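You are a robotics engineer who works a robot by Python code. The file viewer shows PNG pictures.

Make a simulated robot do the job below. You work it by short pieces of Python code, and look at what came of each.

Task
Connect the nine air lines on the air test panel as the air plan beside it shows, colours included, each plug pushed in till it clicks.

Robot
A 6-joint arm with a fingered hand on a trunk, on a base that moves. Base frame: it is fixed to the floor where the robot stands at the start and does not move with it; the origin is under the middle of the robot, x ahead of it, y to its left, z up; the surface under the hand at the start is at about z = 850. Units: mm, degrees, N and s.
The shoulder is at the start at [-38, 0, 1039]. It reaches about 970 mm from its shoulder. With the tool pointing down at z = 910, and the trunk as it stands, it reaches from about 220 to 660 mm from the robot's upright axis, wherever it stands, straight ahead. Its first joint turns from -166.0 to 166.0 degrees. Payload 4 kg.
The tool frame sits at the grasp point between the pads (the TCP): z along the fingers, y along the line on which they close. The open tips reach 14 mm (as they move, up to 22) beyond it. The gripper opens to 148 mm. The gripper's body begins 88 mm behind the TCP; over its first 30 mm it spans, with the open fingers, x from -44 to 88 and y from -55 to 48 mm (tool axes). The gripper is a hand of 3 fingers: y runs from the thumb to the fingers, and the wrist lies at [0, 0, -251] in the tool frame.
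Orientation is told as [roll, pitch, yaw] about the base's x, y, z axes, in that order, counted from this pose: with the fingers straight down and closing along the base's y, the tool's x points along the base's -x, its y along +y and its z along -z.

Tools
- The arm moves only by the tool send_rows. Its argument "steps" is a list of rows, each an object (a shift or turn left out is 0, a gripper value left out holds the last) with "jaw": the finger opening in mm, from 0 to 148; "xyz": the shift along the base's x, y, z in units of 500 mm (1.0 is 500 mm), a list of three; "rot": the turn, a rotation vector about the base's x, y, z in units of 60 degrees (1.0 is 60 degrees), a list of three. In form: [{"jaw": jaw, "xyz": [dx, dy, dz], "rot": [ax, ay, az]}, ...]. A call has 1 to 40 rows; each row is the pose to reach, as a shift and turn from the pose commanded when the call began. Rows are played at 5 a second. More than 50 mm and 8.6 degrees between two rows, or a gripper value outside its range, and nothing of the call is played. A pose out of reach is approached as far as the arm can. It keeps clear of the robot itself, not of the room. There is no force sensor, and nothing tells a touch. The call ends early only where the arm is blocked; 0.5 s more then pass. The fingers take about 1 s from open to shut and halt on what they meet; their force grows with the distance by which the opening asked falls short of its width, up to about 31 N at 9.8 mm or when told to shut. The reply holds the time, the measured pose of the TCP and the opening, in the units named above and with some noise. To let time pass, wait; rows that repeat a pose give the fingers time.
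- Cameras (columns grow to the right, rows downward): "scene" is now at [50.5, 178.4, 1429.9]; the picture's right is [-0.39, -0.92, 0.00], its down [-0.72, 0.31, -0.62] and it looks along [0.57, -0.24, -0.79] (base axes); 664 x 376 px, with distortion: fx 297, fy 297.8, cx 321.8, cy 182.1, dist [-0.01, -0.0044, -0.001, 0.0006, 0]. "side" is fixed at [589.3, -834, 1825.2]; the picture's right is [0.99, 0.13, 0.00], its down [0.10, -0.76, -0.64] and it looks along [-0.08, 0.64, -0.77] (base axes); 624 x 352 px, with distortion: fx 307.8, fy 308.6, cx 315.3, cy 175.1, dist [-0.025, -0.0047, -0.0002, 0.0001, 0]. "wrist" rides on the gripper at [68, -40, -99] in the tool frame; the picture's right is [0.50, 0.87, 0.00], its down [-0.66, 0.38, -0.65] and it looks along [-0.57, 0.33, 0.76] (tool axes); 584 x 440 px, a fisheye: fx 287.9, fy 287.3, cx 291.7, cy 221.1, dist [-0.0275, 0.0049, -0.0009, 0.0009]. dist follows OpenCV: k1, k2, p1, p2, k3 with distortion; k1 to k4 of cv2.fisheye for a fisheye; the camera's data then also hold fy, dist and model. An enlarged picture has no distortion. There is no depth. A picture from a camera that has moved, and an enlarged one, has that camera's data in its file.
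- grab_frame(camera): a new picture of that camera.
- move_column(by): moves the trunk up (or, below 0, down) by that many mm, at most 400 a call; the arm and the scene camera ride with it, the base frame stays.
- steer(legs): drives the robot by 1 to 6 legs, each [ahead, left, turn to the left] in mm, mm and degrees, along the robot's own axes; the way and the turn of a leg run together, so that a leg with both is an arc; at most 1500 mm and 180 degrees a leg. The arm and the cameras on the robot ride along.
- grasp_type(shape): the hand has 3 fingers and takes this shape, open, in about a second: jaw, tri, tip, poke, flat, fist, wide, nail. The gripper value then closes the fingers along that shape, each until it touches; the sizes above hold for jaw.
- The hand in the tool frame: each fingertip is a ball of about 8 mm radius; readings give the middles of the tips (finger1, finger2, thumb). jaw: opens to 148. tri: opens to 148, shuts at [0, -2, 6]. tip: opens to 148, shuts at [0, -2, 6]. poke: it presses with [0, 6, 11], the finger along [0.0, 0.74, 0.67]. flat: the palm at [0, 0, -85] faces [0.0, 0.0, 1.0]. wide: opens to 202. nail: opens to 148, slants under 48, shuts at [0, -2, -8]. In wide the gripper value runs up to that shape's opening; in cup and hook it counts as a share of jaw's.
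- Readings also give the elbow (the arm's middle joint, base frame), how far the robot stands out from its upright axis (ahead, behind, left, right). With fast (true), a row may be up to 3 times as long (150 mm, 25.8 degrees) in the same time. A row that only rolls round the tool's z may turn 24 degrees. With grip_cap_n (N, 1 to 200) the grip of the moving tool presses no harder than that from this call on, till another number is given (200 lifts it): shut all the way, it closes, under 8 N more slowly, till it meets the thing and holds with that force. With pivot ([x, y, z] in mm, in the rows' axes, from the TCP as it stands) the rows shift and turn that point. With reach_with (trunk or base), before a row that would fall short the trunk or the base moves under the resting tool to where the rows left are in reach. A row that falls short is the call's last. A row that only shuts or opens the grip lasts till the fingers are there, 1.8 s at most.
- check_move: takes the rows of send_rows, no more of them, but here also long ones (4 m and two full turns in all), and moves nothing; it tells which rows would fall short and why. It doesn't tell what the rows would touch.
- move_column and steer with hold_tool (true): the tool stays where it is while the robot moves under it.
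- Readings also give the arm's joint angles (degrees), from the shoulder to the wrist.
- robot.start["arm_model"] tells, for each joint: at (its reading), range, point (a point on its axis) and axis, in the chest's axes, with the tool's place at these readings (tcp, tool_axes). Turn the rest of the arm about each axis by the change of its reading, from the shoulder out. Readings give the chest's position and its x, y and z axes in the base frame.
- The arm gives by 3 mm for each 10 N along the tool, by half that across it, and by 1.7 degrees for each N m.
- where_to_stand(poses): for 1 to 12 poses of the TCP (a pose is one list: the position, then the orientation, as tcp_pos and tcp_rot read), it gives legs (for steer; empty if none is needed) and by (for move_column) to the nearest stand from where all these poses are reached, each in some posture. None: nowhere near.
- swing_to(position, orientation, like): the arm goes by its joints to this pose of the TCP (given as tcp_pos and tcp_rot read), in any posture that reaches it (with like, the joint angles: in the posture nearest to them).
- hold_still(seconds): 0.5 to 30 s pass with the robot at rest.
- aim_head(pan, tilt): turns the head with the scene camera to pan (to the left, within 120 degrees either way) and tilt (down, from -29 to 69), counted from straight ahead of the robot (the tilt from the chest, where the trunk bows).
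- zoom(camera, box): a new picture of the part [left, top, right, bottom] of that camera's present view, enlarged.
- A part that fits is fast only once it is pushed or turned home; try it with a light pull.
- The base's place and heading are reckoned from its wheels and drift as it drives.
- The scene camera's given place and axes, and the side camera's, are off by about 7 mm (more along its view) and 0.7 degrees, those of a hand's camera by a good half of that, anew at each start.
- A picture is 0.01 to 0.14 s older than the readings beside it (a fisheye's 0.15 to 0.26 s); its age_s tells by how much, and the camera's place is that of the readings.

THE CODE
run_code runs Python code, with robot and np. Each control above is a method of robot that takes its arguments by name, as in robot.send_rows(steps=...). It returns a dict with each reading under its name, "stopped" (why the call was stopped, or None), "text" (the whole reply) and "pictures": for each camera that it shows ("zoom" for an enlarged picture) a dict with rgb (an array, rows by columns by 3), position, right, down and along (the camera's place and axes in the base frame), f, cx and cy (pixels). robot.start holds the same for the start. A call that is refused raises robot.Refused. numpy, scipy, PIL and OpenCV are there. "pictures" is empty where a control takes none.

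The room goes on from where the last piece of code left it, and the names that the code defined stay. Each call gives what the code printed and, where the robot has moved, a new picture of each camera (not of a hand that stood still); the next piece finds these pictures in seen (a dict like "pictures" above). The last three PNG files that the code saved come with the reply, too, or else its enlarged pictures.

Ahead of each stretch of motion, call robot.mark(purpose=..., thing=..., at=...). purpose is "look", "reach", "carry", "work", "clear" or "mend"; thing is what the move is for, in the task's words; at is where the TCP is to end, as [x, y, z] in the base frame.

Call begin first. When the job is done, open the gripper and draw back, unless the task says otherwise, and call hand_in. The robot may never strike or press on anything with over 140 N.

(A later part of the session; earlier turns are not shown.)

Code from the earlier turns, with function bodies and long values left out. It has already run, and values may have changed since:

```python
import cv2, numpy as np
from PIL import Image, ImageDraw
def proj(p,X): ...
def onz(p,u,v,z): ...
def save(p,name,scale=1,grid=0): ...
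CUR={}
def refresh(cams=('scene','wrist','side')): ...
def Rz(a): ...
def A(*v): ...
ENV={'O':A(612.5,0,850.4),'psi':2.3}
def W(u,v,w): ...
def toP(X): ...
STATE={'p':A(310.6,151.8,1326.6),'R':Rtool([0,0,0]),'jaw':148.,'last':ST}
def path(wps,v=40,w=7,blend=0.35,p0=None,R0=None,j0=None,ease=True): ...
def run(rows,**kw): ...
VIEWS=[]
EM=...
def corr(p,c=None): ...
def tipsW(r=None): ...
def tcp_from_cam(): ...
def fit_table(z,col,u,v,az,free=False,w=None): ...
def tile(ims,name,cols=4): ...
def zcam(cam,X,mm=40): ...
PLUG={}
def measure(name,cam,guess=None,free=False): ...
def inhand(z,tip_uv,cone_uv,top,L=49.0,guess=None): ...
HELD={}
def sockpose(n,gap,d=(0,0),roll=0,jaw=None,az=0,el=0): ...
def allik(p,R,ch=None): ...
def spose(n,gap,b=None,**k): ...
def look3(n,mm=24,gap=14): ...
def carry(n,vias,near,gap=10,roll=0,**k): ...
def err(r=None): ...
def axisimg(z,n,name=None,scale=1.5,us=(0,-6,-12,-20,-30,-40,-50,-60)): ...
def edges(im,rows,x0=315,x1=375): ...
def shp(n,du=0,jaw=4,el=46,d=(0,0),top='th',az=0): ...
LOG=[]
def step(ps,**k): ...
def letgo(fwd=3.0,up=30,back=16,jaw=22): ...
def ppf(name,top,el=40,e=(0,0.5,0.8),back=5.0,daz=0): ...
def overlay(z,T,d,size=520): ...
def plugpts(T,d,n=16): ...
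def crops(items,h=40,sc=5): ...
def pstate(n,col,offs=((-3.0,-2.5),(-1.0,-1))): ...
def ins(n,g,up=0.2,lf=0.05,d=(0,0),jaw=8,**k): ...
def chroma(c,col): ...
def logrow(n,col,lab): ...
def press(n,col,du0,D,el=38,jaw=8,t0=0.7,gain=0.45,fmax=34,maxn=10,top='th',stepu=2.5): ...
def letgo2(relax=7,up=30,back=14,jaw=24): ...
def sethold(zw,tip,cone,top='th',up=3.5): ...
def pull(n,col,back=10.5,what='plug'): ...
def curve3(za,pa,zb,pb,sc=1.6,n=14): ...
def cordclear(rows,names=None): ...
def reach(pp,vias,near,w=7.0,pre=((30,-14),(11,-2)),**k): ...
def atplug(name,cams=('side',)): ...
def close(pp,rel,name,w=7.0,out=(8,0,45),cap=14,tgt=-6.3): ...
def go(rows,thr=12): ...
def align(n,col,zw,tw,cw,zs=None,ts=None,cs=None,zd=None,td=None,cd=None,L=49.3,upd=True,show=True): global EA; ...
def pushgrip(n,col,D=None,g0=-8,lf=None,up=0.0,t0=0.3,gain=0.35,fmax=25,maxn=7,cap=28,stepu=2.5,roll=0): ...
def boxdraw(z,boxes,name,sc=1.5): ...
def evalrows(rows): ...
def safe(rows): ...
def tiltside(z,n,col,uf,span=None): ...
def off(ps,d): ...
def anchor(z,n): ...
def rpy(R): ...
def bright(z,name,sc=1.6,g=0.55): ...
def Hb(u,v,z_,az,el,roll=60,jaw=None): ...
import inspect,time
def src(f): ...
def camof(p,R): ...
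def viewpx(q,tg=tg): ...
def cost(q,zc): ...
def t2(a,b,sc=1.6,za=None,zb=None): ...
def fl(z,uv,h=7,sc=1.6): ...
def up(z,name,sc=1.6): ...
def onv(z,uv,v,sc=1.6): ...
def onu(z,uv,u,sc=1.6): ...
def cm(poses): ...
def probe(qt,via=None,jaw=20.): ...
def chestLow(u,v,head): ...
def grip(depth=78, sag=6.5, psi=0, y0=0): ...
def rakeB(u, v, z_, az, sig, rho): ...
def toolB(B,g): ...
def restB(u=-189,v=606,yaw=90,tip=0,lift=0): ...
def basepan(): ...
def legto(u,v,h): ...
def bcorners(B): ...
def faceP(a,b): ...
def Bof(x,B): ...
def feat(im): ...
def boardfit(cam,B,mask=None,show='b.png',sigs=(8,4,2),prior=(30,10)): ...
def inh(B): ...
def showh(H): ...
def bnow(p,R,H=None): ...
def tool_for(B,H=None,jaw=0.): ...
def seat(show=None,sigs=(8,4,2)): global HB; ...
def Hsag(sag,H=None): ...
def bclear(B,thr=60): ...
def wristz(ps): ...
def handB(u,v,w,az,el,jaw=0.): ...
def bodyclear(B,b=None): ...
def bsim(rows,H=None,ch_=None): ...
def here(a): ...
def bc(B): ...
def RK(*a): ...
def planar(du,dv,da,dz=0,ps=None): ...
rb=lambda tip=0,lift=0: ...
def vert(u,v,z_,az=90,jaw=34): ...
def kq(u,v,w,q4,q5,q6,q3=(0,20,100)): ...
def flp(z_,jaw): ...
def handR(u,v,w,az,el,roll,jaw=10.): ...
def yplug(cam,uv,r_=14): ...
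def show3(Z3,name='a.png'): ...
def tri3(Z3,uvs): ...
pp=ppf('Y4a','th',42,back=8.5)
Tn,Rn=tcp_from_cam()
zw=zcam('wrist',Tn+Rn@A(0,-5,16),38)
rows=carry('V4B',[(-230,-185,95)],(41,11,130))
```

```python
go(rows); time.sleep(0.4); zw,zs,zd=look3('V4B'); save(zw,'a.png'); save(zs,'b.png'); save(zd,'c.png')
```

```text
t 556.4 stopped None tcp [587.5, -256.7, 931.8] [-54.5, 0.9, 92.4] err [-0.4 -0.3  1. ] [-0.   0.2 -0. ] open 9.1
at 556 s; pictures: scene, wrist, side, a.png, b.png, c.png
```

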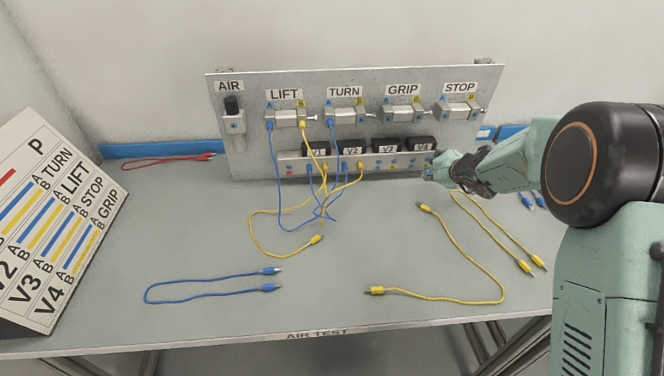

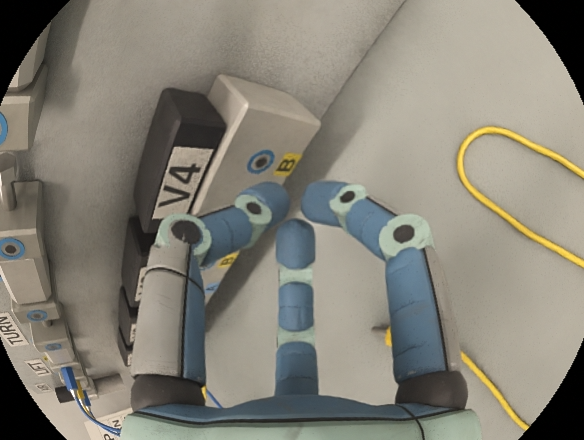

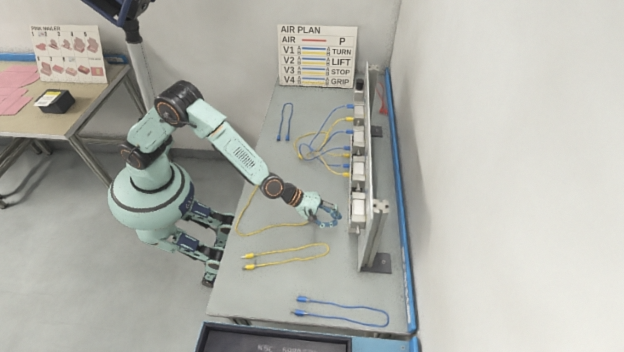

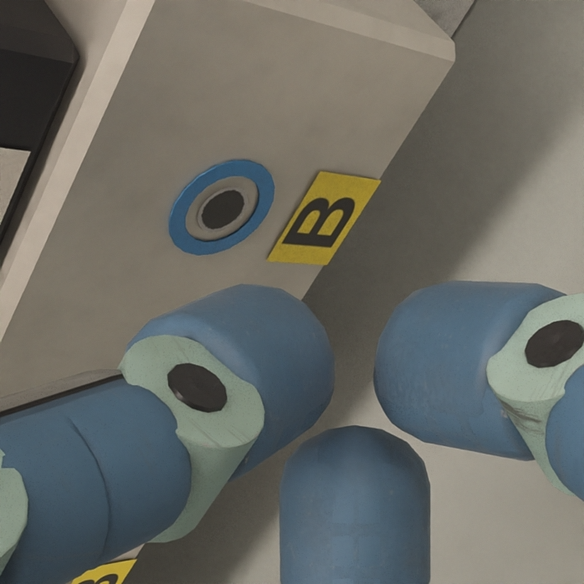

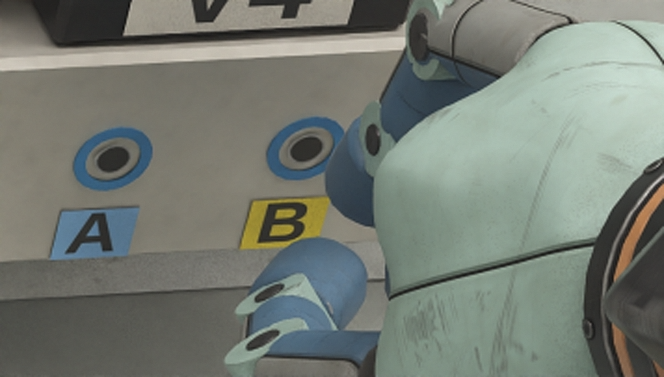

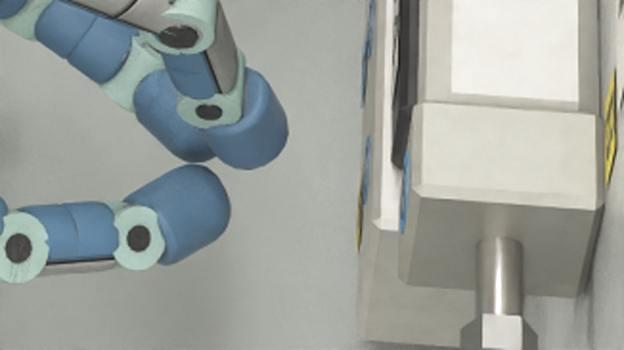

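```python
cs_=corr(CUR['scene'],'scene'); X=onz(cs_,425,208,858.8); print(toP(X)); PLUG['Y4a']=(toP(X)[0],toP(X)[1],25)
ims=[measure('Y4a','scene'),measure('Y4b','scene')]; tile(ims,'m.png',2); save(zcam('scene',X,50),'a.png',1.5)
for l in LOG[-12:]: print(l[0],l[1].round(1),round(l[3],1),round(l[4],1))
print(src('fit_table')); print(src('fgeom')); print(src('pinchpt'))
```

```text
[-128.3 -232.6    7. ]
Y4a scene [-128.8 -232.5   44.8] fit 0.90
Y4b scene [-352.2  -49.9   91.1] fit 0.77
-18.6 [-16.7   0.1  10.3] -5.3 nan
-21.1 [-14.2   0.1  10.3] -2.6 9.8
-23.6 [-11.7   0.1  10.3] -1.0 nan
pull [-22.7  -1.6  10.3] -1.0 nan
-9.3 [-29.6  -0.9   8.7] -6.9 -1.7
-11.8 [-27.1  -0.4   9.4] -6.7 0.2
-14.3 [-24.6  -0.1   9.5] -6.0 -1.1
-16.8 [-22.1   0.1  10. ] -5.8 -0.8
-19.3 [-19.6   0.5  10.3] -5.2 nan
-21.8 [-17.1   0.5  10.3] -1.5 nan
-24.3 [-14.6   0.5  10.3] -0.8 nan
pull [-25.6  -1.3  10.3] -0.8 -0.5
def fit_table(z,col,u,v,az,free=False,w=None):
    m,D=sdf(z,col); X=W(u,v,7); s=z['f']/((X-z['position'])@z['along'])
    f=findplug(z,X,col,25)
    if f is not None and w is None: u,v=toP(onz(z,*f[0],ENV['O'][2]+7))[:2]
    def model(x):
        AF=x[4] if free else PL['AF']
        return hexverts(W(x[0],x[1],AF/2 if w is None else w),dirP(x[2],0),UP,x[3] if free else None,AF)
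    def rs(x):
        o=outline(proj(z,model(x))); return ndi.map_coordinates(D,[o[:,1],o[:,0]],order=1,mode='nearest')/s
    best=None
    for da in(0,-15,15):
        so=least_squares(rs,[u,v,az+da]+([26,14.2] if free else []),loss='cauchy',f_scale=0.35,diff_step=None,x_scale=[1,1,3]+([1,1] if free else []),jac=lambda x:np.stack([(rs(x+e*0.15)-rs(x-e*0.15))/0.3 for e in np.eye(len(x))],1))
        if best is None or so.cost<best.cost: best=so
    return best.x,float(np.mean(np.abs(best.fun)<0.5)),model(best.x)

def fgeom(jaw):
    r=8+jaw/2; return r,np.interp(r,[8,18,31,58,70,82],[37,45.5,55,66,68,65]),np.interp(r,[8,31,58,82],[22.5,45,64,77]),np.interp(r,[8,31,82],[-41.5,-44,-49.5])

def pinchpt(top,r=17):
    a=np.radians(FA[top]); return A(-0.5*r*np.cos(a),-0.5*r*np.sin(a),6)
at 556 s; pictures: m.png, a.png
```

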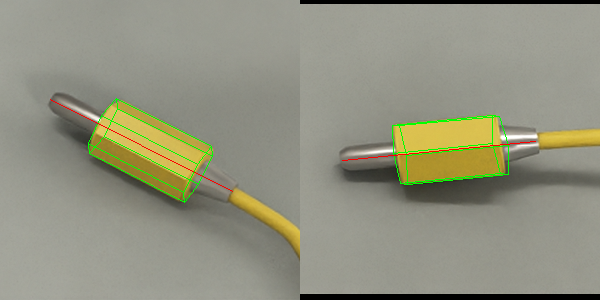

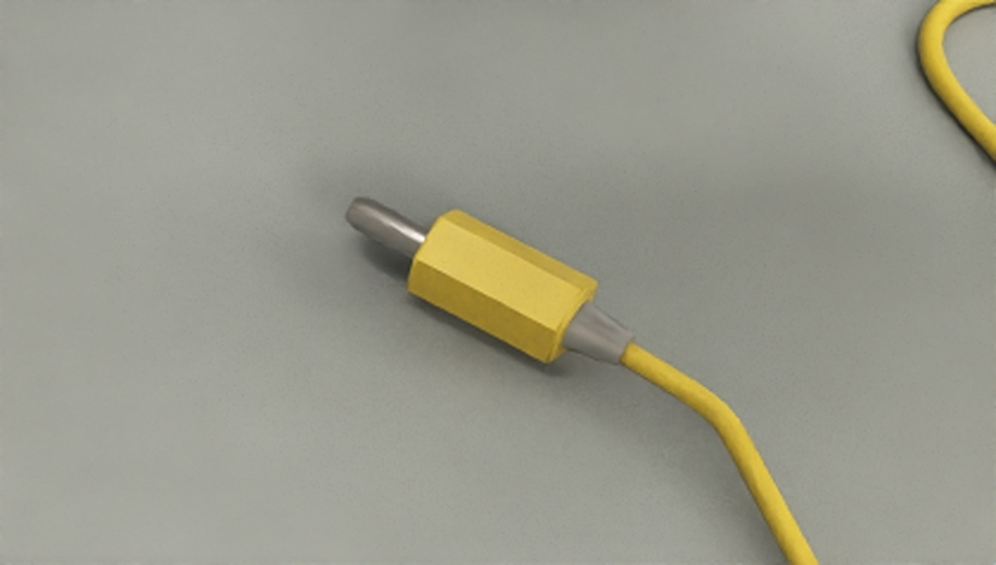

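```python
import os,glob
print(os.getcwd()); fs=sorted(glob.glob('pics/*'),key=os.path.getmtime); print(len(fs)); print([os.path.basename(f) for f in fs if 'wrist' in f][-150:])
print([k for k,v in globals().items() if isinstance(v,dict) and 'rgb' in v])
```

```text
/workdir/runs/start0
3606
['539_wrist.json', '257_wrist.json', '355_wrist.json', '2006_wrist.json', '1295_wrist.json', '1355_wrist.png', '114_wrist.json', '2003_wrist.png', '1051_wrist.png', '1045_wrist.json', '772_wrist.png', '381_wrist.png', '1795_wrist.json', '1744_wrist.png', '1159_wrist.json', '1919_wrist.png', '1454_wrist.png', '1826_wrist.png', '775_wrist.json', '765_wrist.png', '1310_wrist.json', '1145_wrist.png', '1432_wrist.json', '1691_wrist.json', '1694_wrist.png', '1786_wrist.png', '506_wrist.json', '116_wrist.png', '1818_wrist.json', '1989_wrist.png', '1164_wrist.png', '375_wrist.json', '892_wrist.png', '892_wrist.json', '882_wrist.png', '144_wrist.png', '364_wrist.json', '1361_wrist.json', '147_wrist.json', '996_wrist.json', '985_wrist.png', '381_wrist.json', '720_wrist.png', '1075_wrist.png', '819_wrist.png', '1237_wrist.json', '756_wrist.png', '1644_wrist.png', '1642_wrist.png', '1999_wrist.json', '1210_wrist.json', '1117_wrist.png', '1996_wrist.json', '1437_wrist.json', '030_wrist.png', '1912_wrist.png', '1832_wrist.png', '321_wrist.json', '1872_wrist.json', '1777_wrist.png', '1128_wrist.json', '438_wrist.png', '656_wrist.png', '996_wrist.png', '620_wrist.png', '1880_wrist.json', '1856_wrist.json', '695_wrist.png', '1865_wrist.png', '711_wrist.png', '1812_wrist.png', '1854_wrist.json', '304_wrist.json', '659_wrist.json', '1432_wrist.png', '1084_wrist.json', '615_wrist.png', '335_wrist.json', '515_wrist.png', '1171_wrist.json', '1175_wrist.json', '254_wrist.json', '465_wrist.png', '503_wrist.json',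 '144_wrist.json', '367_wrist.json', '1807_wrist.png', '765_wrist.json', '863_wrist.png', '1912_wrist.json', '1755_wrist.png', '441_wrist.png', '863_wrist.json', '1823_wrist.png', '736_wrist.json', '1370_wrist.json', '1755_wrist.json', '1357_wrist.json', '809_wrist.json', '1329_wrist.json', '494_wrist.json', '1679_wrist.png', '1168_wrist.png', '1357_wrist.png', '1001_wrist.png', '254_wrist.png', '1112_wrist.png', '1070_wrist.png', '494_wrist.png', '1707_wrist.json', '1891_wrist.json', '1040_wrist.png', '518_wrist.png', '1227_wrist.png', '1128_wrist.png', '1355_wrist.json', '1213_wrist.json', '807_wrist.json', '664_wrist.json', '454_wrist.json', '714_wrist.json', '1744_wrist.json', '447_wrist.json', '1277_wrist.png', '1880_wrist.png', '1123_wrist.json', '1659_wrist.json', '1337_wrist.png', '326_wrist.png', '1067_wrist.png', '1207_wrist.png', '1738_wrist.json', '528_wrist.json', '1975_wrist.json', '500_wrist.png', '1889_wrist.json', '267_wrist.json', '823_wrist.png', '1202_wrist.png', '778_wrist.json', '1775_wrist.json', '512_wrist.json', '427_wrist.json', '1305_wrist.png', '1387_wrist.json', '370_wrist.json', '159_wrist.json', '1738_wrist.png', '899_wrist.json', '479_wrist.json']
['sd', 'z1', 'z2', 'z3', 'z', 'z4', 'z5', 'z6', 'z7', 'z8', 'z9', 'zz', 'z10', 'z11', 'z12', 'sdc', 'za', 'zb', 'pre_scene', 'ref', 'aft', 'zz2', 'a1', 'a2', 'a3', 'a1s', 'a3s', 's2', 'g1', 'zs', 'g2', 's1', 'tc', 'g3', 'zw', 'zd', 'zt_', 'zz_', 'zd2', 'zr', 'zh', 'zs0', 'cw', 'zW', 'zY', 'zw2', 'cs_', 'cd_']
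at 556 s; pictures: none, as the robot has not moved
```

```python
ws=sorted([(int(os.path.basename(f).split('_')[0]),f) for f in fs if f.endswith('wrist.png')]); sel=[(n,f) for n,f in ws if 1040<=n<=1560]; print(len(sel))
ims=[]
for n,f in sel[::2][:48]:
    im=Image.open(f).crop((242,160,352,270)).resize((165,165),Image.LANCZOS); ImageDraw.Draw(im).text((2,2),str(n),fill='red'); ims.append(im)
tile(ims,'a.png',8)
```

```text
81
at 556 s; pictures: a.png
```

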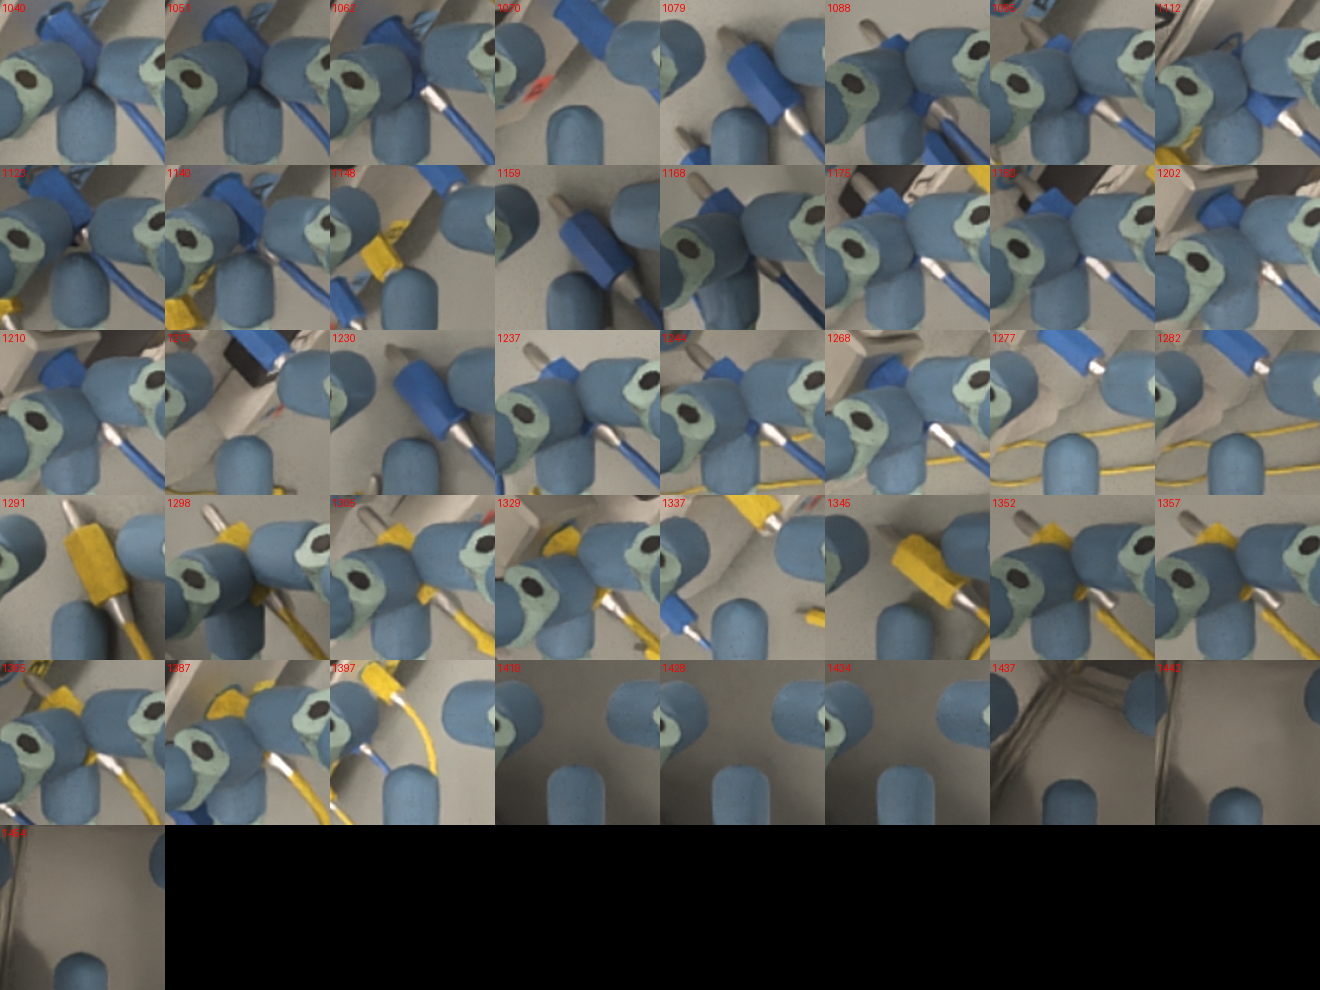

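```python
pp=ppf('Y4a','th',42,back=8.5); print([q.round() for q in allik(*pp(7)[:2])])
rows=reach(pp,[(-95,-262,85)],(70,52,50),pre=((32,-18),(12,-4))); safe(rows)
robot.mark(purpose='mend',thing='yellow air line, first plug (for V4 B)',at=rows[-1][0].tolist())
run(rows,grip_cap_n=8); time.sleep(0.3); rel=atplug('Y4a')
```

```text
[array([  28.,   38.,   90., -108.,  -53., -124.]), array([28., 38., 90., 72., 53., 56.])]
12 rows; ik err 0.0 max dq 8 limit margin 42 min|q5| 21 q [28.3 37.6 90.5 72.1 53.5 55.9] [(-2, 'tip-table', 11), (3, 'finger-table', 11)]
every row is in reach
cords {'B2': (240, 'hand', 0), 'B3': (200, 'finger', 11), 'Y2': (283, 'finger', 11)}
[[ 19.  29.  98. 122.  21.  46.]
 [ 27.  28. 100.  92.  41.  53.]
 [ 30.  34.  92.  70.  56.  58.]]
t 559.1 stopped None tcp [497.6, -227.7, 871.1] [-47.7, -0.2, 138.6] err [-0.3  1.5  0.9] [-0.1  0.3  0.1] open 28.6
Y4a wrist [-128.3 -236.7   42.6] fit 0.50
tips mid [-8.6  0.8  7.9] wrist fit [-2.6 -3.4] -> tips rel. plug [-6.   4.2] daz -2.2
at 559 s; pictures: scene, wrist, side, m.png
```

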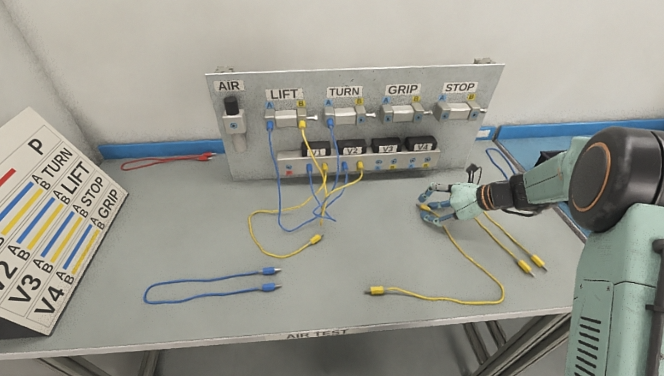

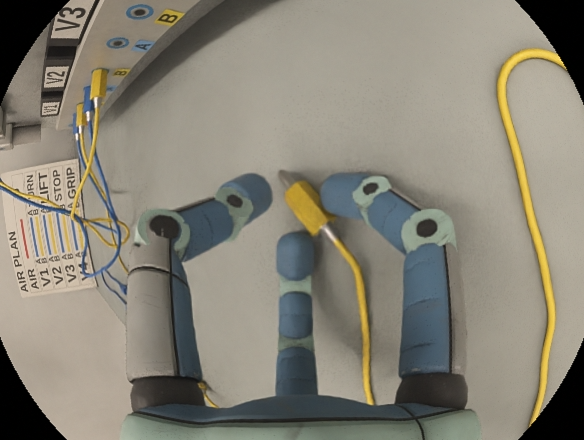

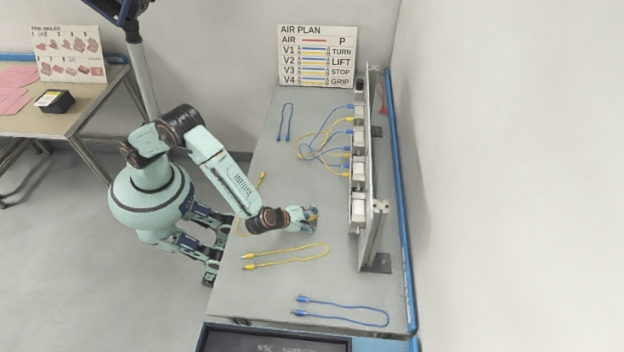

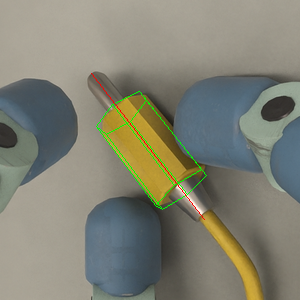

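```python
X=W(-128.5,-234,7); Z3=[zcam(c,X,40) for c in('scene','wrist','side')]; save(Z3[0],'a.png',1.5); save(Z3[1],'b.png',1.5); save(Z3[2],'c.png',1.5)
for w_ in(3,5,7,9):
    x,q,_=fit_table(Z3[1],'y',-128,-235,44,w=w_); print(w_,x,q)
```

```text
3 [-128.6 -233.6   39.1] 0.5
5 [-128.4 -235.1   40.9] 0.4857142857142857
7 [-128.1 -237.    39.7] 0.45714285714285713
9 [-128.2 -238.7   42.4] 0.4714285714285714
at 559 s; pictures: a.png, b.png, c.png
```

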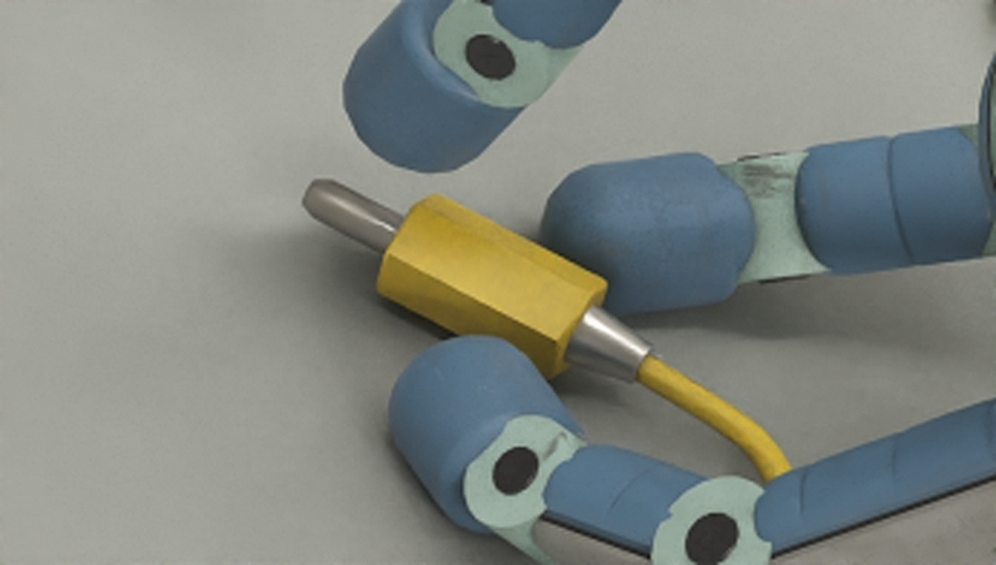

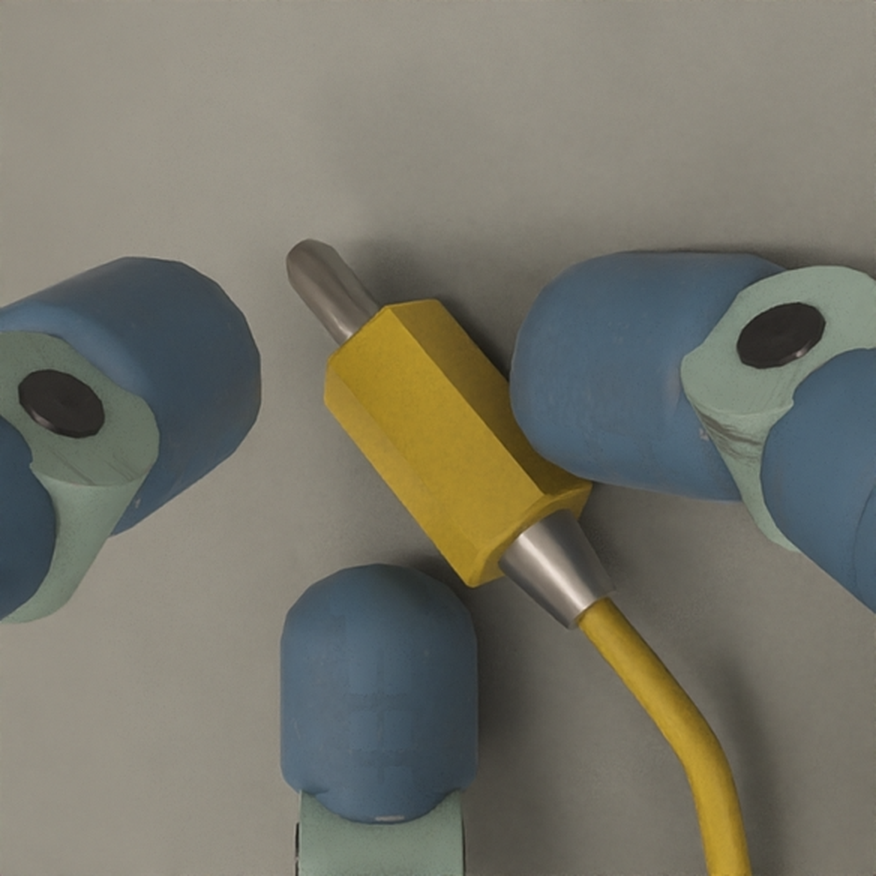

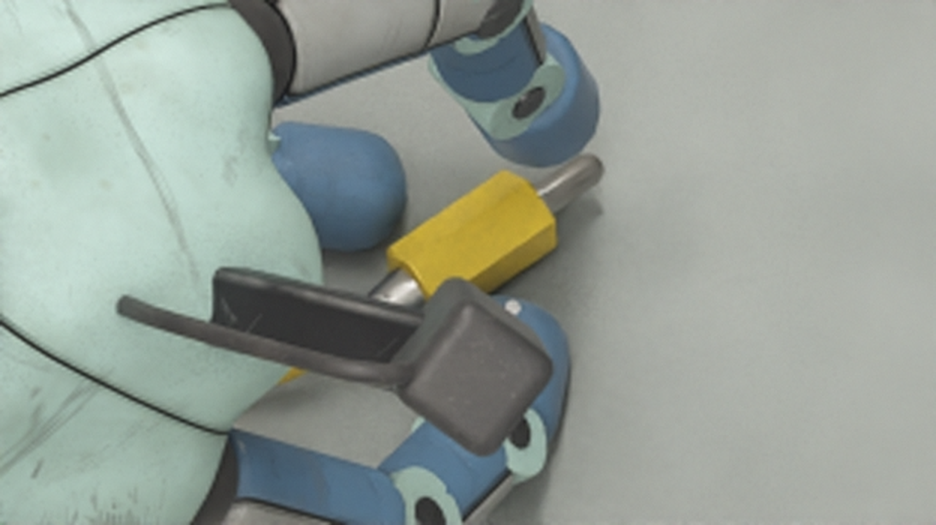

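```python
k=lambda *p:(np.array(p)+.5)/1.5-.5
tips_=[k(311,199),k(303,250),k(596,165)]; cones_=[k(646,366),k(592,611),None]
print('scene+side tip',tri3(Z3,[tips_[0],None,tips_[2]])); print('all tip',tri3(Z3,tips_),'cone',tri3(Z3,cones_))
for z,t,c,n in zip(Z3[:2],tips_,cones_,('scene','wrist')):
    for w_ in(4,7,10):
        a=toP(onz(z,*t,851.8+w_)); b=toP(onz(z,*c,851.8+w_)); print(n,w_,a.round(1),b.round(1),'len %.1f az %.1f'%(np.linalg.norm(a-b),np.degrees(np.arctan2(*(a-b)[[1,0]]))))
print([toP(t).round(1) for t in tipsW()])
```

```text
scene+side tip (array([-109.4, -214.2,    5.8]), array([0.5, 0.5]))
all tip (array([-108.9, -214.8,    4.5]), array([0.3, 1.6, 1.6])) cone (array([-143.5, -249.9,    4.7]), array([0.6, 0.6]))
scene 4 [-108.2 -215.3    4. ] [-142.4 -250.     4. ] len 48.7 az 45.5
scene 7 [-111.  -213.8    7. ] [-145.  -248.3    7. ] len 48.4 az 45.5
scene 10 [-113.8 -212.2   10. ] [-147.6 -246.6   10. ] len 48.2 az 45.5
wrist 4 [-108.8 -216.5    4. ] [-144. -250.    4.] len 48.6 az 43.6
wrist 7 [-108.9 -219.2    7. ] [-143.2 -251.8    7. ] len 47.4 az 43.6
wrist 10 [-108.9 -221.9   10. ] [-142.3 -253.7   10. ] len 46.1 az 43.6
[array([-122.2, -251.6,    7.7]), array([-148.7, -224.3,    8.1]), array([-120.1, -222.1,   31.2])]
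at 559 s; pictures: none, as the robot has not moved
```

```python
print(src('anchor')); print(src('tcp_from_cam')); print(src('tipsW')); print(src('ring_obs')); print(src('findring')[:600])
print('EM',EM); print([(v['cam'],v['stn'],v.get('e',0).round(2).tolist()) for v in VIEWS if v['cam']=='wrist'][-8:])
a=anchor(zw,'V4B'); print('V4B anchor shift',Rz(-ENV['psi'])@(a['position']-zw['position']))
```

```text
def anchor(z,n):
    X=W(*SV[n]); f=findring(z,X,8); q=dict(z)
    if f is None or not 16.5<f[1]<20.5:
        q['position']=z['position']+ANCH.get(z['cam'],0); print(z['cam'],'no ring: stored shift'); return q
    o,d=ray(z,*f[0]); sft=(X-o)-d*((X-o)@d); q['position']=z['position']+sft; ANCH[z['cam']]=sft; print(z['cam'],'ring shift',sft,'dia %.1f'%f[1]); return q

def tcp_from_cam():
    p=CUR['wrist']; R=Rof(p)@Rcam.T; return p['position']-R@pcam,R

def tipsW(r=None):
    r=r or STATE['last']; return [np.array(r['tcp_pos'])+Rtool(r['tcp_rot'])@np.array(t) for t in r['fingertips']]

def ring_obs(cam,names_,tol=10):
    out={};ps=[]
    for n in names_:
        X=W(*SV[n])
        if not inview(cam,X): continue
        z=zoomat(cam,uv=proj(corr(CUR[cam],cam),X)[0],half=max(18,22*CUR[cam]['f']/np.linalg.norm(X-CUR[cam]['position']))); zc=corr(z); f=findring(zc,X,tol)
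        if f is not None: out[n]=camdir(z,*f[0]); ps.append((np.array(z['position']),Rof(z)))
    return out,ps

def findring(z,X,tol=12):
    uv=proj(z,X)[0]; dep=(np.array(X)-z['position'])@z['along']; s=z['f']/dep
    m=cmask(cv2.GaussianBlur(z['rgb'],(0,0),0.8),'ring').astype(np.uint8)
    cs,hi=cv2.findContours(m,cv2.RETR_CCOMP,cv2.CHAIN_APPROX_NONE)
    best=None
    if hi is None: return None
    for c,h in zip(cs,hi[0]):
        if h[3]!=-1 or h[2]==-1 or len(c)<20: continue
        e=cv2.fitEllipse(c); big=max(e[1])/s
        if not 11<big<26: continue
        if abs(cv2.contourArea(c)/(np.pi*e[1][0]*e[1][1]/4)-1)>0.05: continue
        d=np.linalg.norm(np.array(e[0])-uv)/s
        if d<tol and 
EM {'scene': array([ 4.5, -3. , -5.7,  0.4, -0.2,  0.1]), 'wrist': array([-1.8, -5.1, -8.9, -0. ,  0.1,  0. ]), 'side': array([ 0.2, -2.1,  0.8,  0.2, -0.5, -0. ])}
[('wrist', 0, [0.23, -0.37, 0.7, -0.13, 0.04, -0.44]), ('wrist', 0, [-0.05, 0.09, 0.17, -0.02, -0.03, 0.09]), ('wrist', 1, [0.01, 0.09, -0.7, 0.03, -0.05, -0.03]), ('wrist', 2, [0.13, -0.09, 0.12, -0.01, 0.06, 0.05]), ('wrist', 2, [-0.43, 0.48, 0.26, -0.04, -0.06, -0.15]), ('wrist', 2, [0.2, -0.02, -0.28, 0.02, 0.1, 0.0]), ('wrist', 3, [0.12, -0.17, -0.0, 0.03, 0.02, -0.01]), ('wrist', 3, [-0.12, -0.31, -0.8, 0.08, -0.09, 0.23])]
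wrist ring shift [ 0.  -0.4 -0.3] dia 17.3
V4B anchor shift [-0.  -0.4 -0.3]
at 559 s; pictures: none, as the robot has not moved
```

```python
print('f2',tri3(Z3,[k(466,411),None,k(345,187)])); print('thumb',tri3(Z3,[k(420,95),None,k(539,106)]))
print('f2 all',tri3(Z3,[k(466,411),k(380,662),k(345,187)]))
for z in Z3: print(z['cam'],z['f']/np.linalg.norm(X-z['position'])*1.5,[((proj(z,t)[0]+.5)*1.5).round() for t in tipsW()])
```

```text
f2 (array([-150.7, -222.1,    6.6]), array([0.3, 0.3]))
thumb (array([-118. , -220.8,   33.4]), array([0., 0.]))
f2 all (array([-151. , -222.9,    5.8]), array([1.3, 2. , 0.9]))
scene 6.965447711430043 [array([611., 238.]), array([483., 393.]), array([432., 119.])]
wrist 10.2245715724176 [array([578., 383.]), array([359., 639.]), array([155., 384.])]
side 5.904130080427463 [array([498., 346.]), array([357., 194.]), array([526., 120.])]
at 559 s; pictures: none, as the robot has not moved
```

```python
robot.mark(purpose='carry',thing='yellow air line, first plug to V4 B',at=spose('V4B',10)[0].tolist())
zw=close(pp,A(-7,3.8),'Y4a',w=5.8,out=(4,-8,42),tgt=-6.3)
def gripview():
    time.sleep(0.3); refresh(('wrist',)); Tn,Rn=tcp_from_cam(); z=zcam('wrist',Tn+Rn@A(0,-5,16),38); save(z,'a.png')
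    ims=[Image.open(f).crop((242,160,352,270)).resize((275,275),Image.LANCZOS) for n,f in sel if n in(1168,1237,1352)]+[Image.fromarray(CUR['wrist']['rgb']).crop((242,160,352,270)).resize((275,275),Image.LANCZOS)]; tile(ims,'b.png',4); return z
zw=gripview()
```

```text
t 560.6 stopped None tcp [498.4, -231.1, 867.0] [-47.7, -0.1, 138.6] err [-1.   1.3  0.4] [-0.2  0.3  0.1] open 17.8
[[12.2, 5.8, 3.8], [-11.9, 5.0, 4.0], [0.4, -11.0, 2.6]]
t 562.1 stopped None tcp [508.5, -234.1, 908.5] [-47.7, -0.1, 138.6] err [ 0.5  0.6 -0.1] [-0.2  0.3  0.1] open 17.1
[[12.5, 5.9, 3.9], [-11.6, 4.4, 3.3], [-0.1, -10.2, 2.9]]
at 562 s; pictures: scene, wrist, side, a.png, b.png
```

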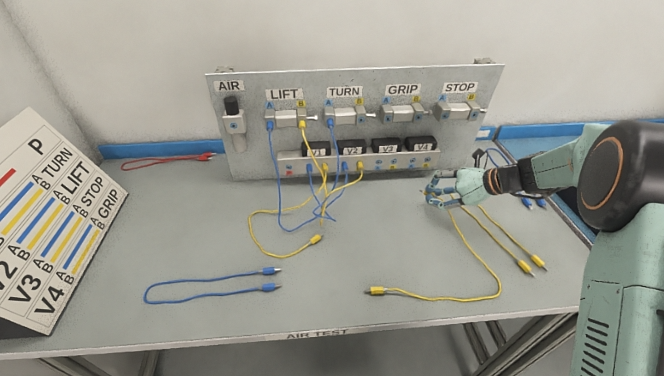

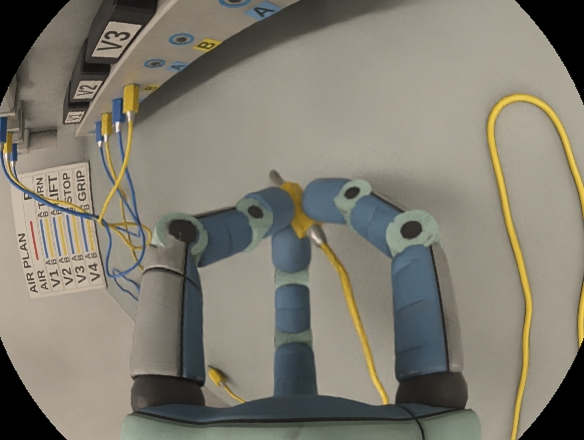

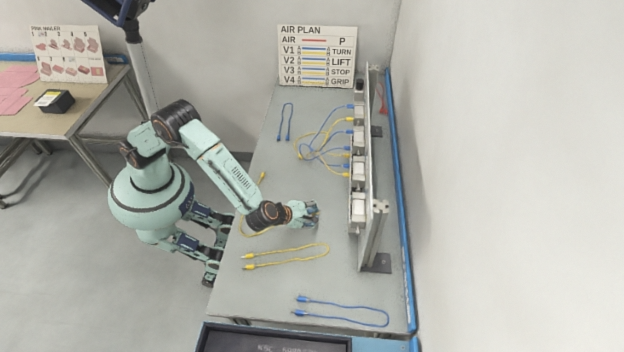

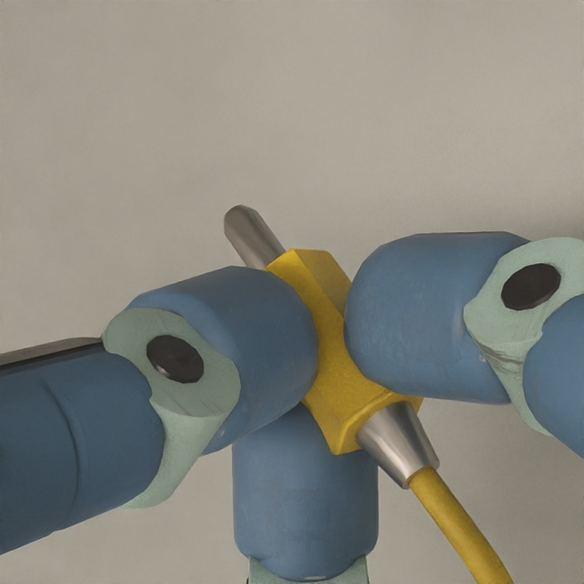

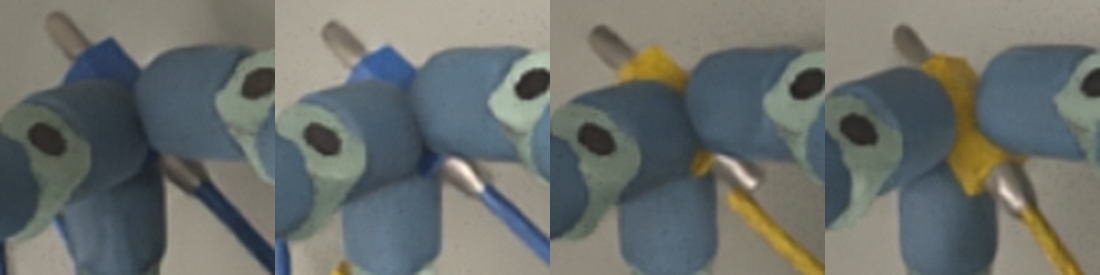

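```python
import json
p1,ax=inhand(zw,(235,210),(421,477),'th',L=50.2); print(ax)
cw=corr(CUR['wrist'],'wrist')
for t,c in[((263.5,166),(320,233)),((263,169.5),(323,235.5)),((260,172),(324,236)),((273,171),(321,243))]: inhand(cw,t,c,'th',L=50.2)
zs_=sorted([(int(os.path.basename(f).split('_')[0]),f) for f in fs if f.endswith('zoom.png')]); pick=[(n,f) for n,f in zs_ if any(a<=n<=a+5 for a in(1164,1233,1348,1294))]
ims=[]
for n,f in pick:
    im=Image.open(f)
    if im.size[0]==584: im=im.resize((400,400),Image.LANCZOS); ImageDraw.Draw(im).text((2,2),str(n),fill='red'); ims.append(im)
ims.append(Image.fromarray(zw['rgb']).resize((400,400),Image.LANCZOS)); tile(ims,'a.png',3)
```

```text
tip [  0.1 -15.1  32.1] cone [-0.  14.1 -8.8] pitch above tool z 35.5 yaw 0.2
[ 0.  -0.6  0.8]
tip [ -1.  -20.1  35.9] cone [ 0.5 12.6 -2.1] pitch above tool z 40.8 yaw -1.7
tip [ -1.8 -19.8  33.5] cone [ 0.8 14.  -3.5] pitch above tool z 42.4 yaw -3.0
tip [ -2.8 -20.9  31.5] cone [ 1.3 14.2 -4.2] pitch above tool z 44.6 yaw -4.8
tip [ -0.1 -14.5  33.7] cone [ 0.  12.9 -8.4] pitch above tool z 33.2 yaw -0.1
at 562 s; pictures: a.png
```

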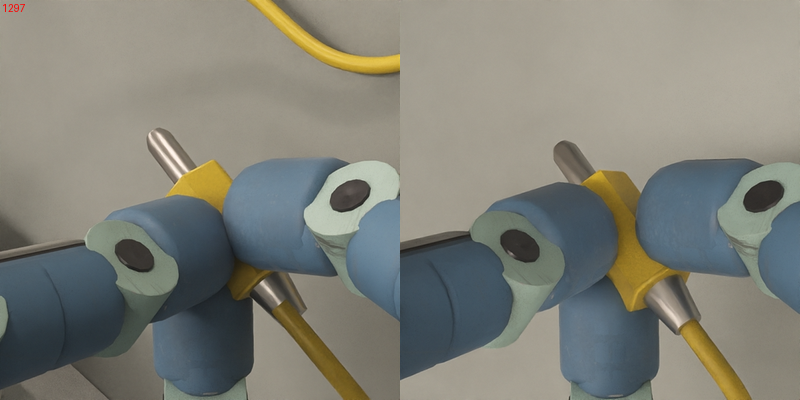

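```python
sethold(zw,(235,210),(421,477),up=2.0); BIAS=A(0,0.5,1)
rows=carry('V4B',[],(120,18,48)); go(rows); print(STATE['last']['fingertips']); time.sleep(0.3); zw,zs,zd=look3('V4B'); save(zw,'a.png'); save(zs,'b.png'); save(zd,'c.png')
```

```text
tip [  0.1 -15.1  32.1] cone [-0.  14.1 -8.8] pitch above tool z 35.5 yaw 0.2
{'tip': array([  0.1, -16. ,  31.4]), 'ax': array([ 0. , -0.6,  0.8]), 'top': 'th'}
10 rows; ik err 0.0 max dq 8 limit margin 46 min|q5| 18 q [ 18.3  30.3  94.4 111.2  17.6  59.4] [(24, 'tip-manif', 9)]
every row is in reach
[[ 29.  34.  89.  72.  53.  62.]
 [ 25.  29.  99.  93.  37.  57.]
 [ 19.  26. 101. 117.  20.  53.]]
[ -94. -222.   50.] [ -75. -237.   60.] [ -56. -254.   69.] [ -40. -270.   78.] [ -16. -270.   72.] t 564.6 stopped None tcp [588.7, -256.5, 930.4] [-52.3, -0.2, 93.9] err [0.7 0.  0.2] [0.  0.2 0.1] open 16.2
[[12.5, 5.9, 3.9], [-11.5, 4.7, 3.7], [0.1, -9.2, 1.4]]
at 565 s; pictures: scene, wrist, side, a.png, b.png, c.png
```

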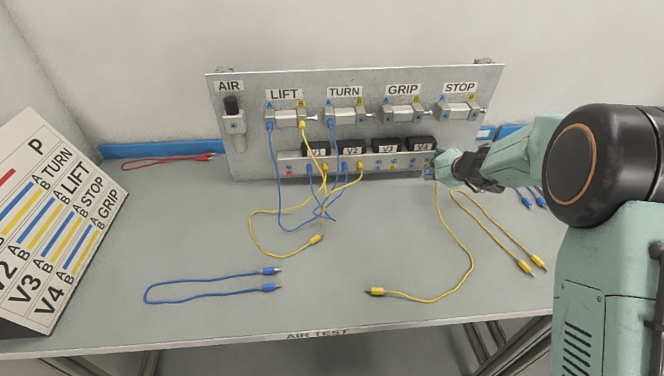

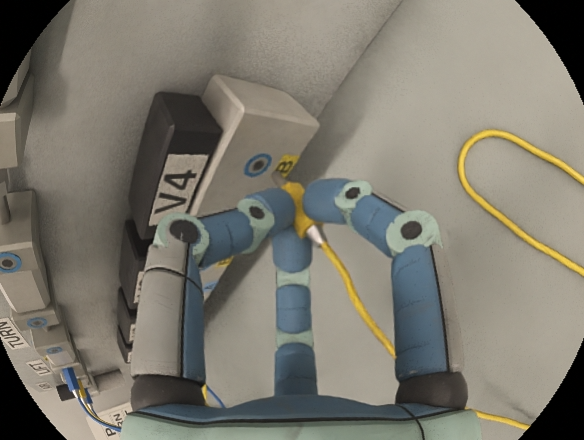

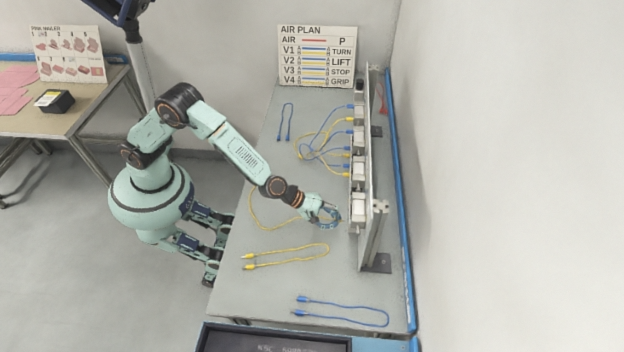

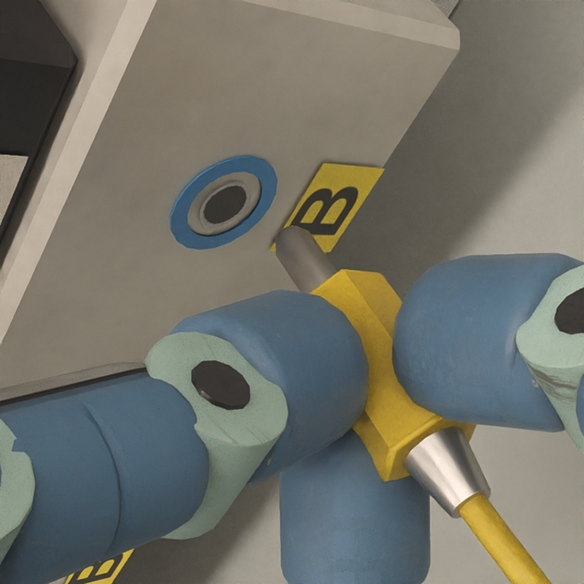

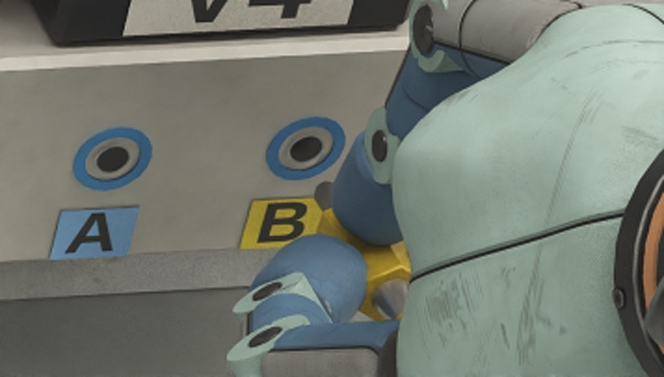

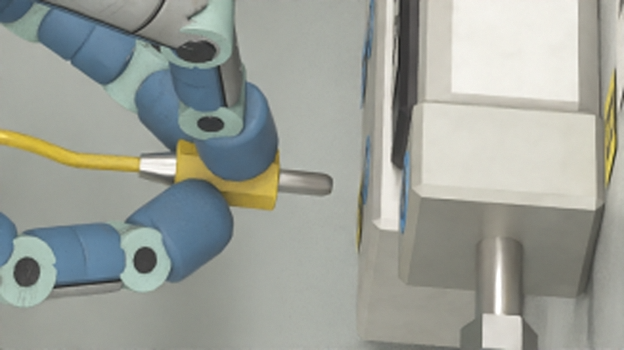

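```python
x=align('V4B','y',zw,(287,232),(470,501),zs,(323,188),None,zd,(332,184),(139,164)); print(HELD)
```

```text
wrist ring shift [ 0.4 -0.5 -0.1] dia 17.4
scene ring shift [-0.1 -0.1 -0. ] dia 18.1
side tilt 1.9 q 1.0
tip rel. socket [-8.7 -2.3 -5. ] az 0.1 el 3.1; side shift 1.5 0.2 wrist range 3.1 res 1.8 | model [-9.9 -2.9 -1. ] 0.1 0.2
{'tip': array([  1.9, -13.6,  34.9]), 'ax': array([ 0. , -0.6,  0.8]), 'top': 'th'}
at 565 s; pictures: al.png
```

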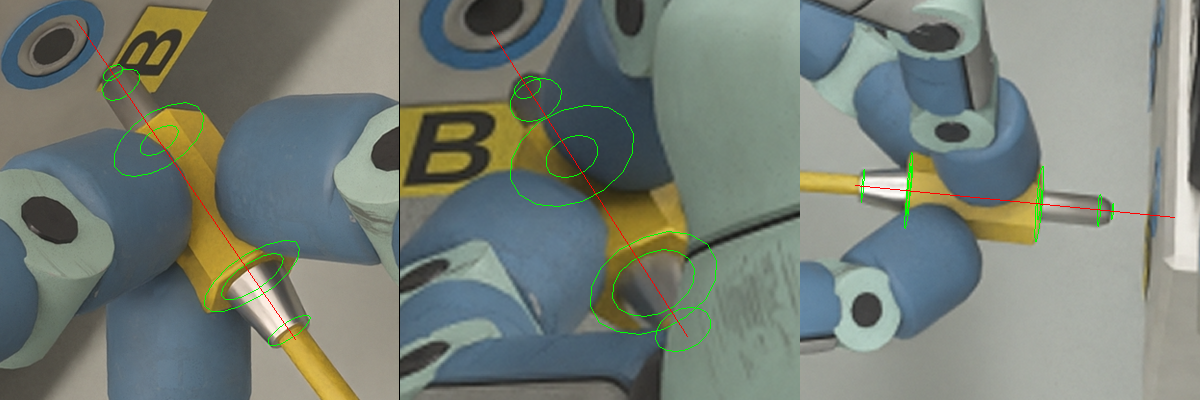

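```python
robot.mark(purpose='work',thing='yellow air line, first plug into V4 B',at=sockpose('V4B',-14.5)[0].tolist())
run(path([sockpose('V4B',4,jaw=8)],v=3.5,ease=False)); time.sleep(0.3); zw,zs,zd=look3('V4B'); save(zw,'a.png'); save(zs,'b.png'); save(zd,'c.png')
```

```text
t 565.5 stopped None tcp [592.8, -253.3, 932.7] [-55.4, 0.0, 93.7] err [ 0.8  0.6 -0.6] [-0.   0.2  0. ] open 16.2
at 565 s; pictures: scene, wrist, side, a.png, b.png, c.png
```

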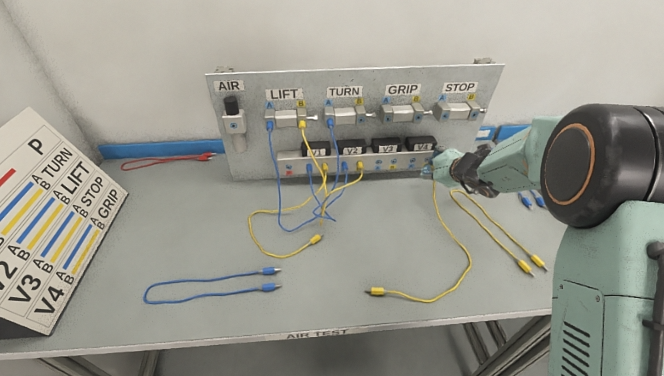

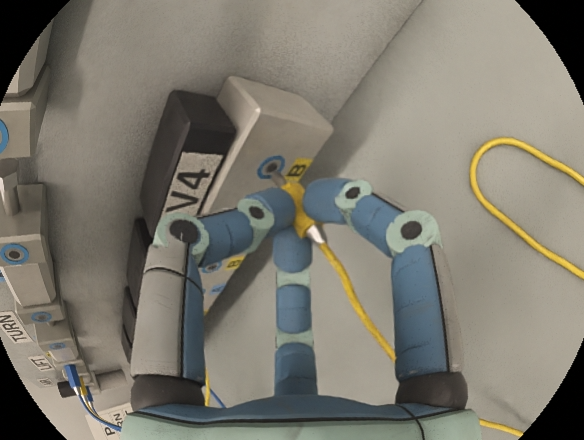

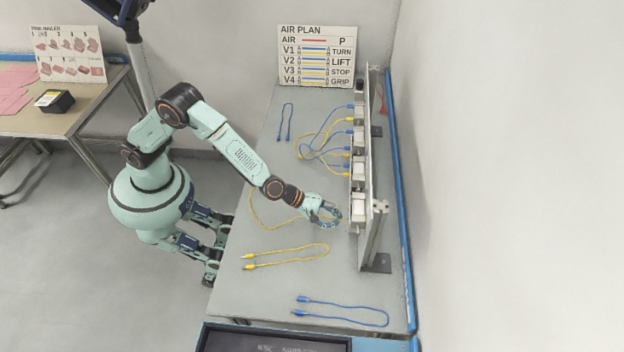

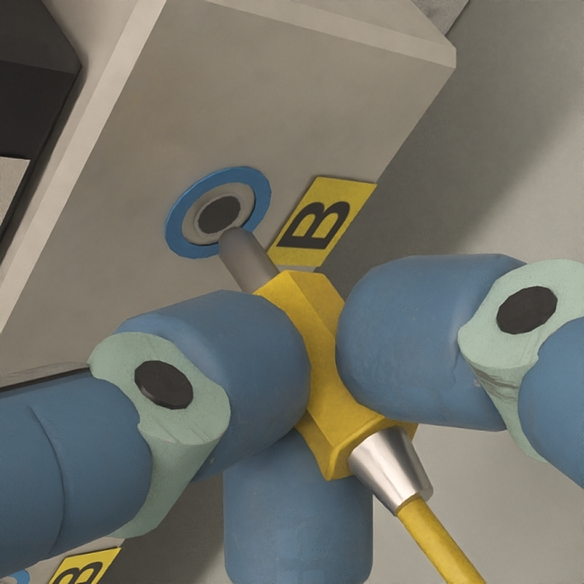

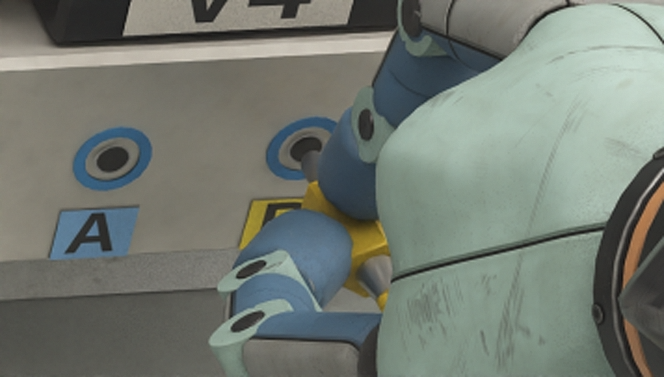

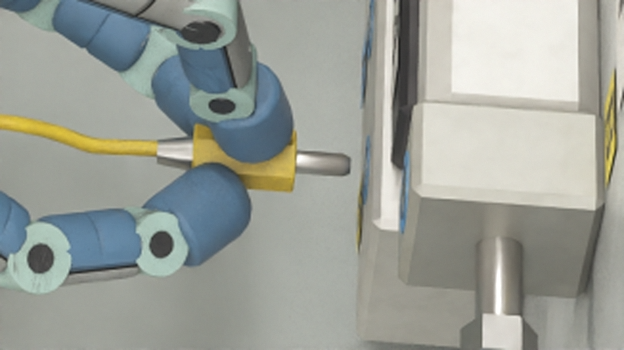

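```python
x=align('V4B','y',zw,(231,233),(414,504),zs,(312,158),(371,289),zd,(350,165),(157,149)); print(EA)
```

```text
wrist no ring: stored shift
scene no ring: stored shift
side tilt 0.1 q 1.0
tip rel. socket [-4.3  0.8  0.7] az -1.9 el -1.9; side shift 0.9 0.3 wrist range 4.0 res 6.4 | model [-4.6 -0.9  0.1] 0.2 0.2
[ 0.8  0.6 -0.6]
at 565 s; pictures: al.png
```

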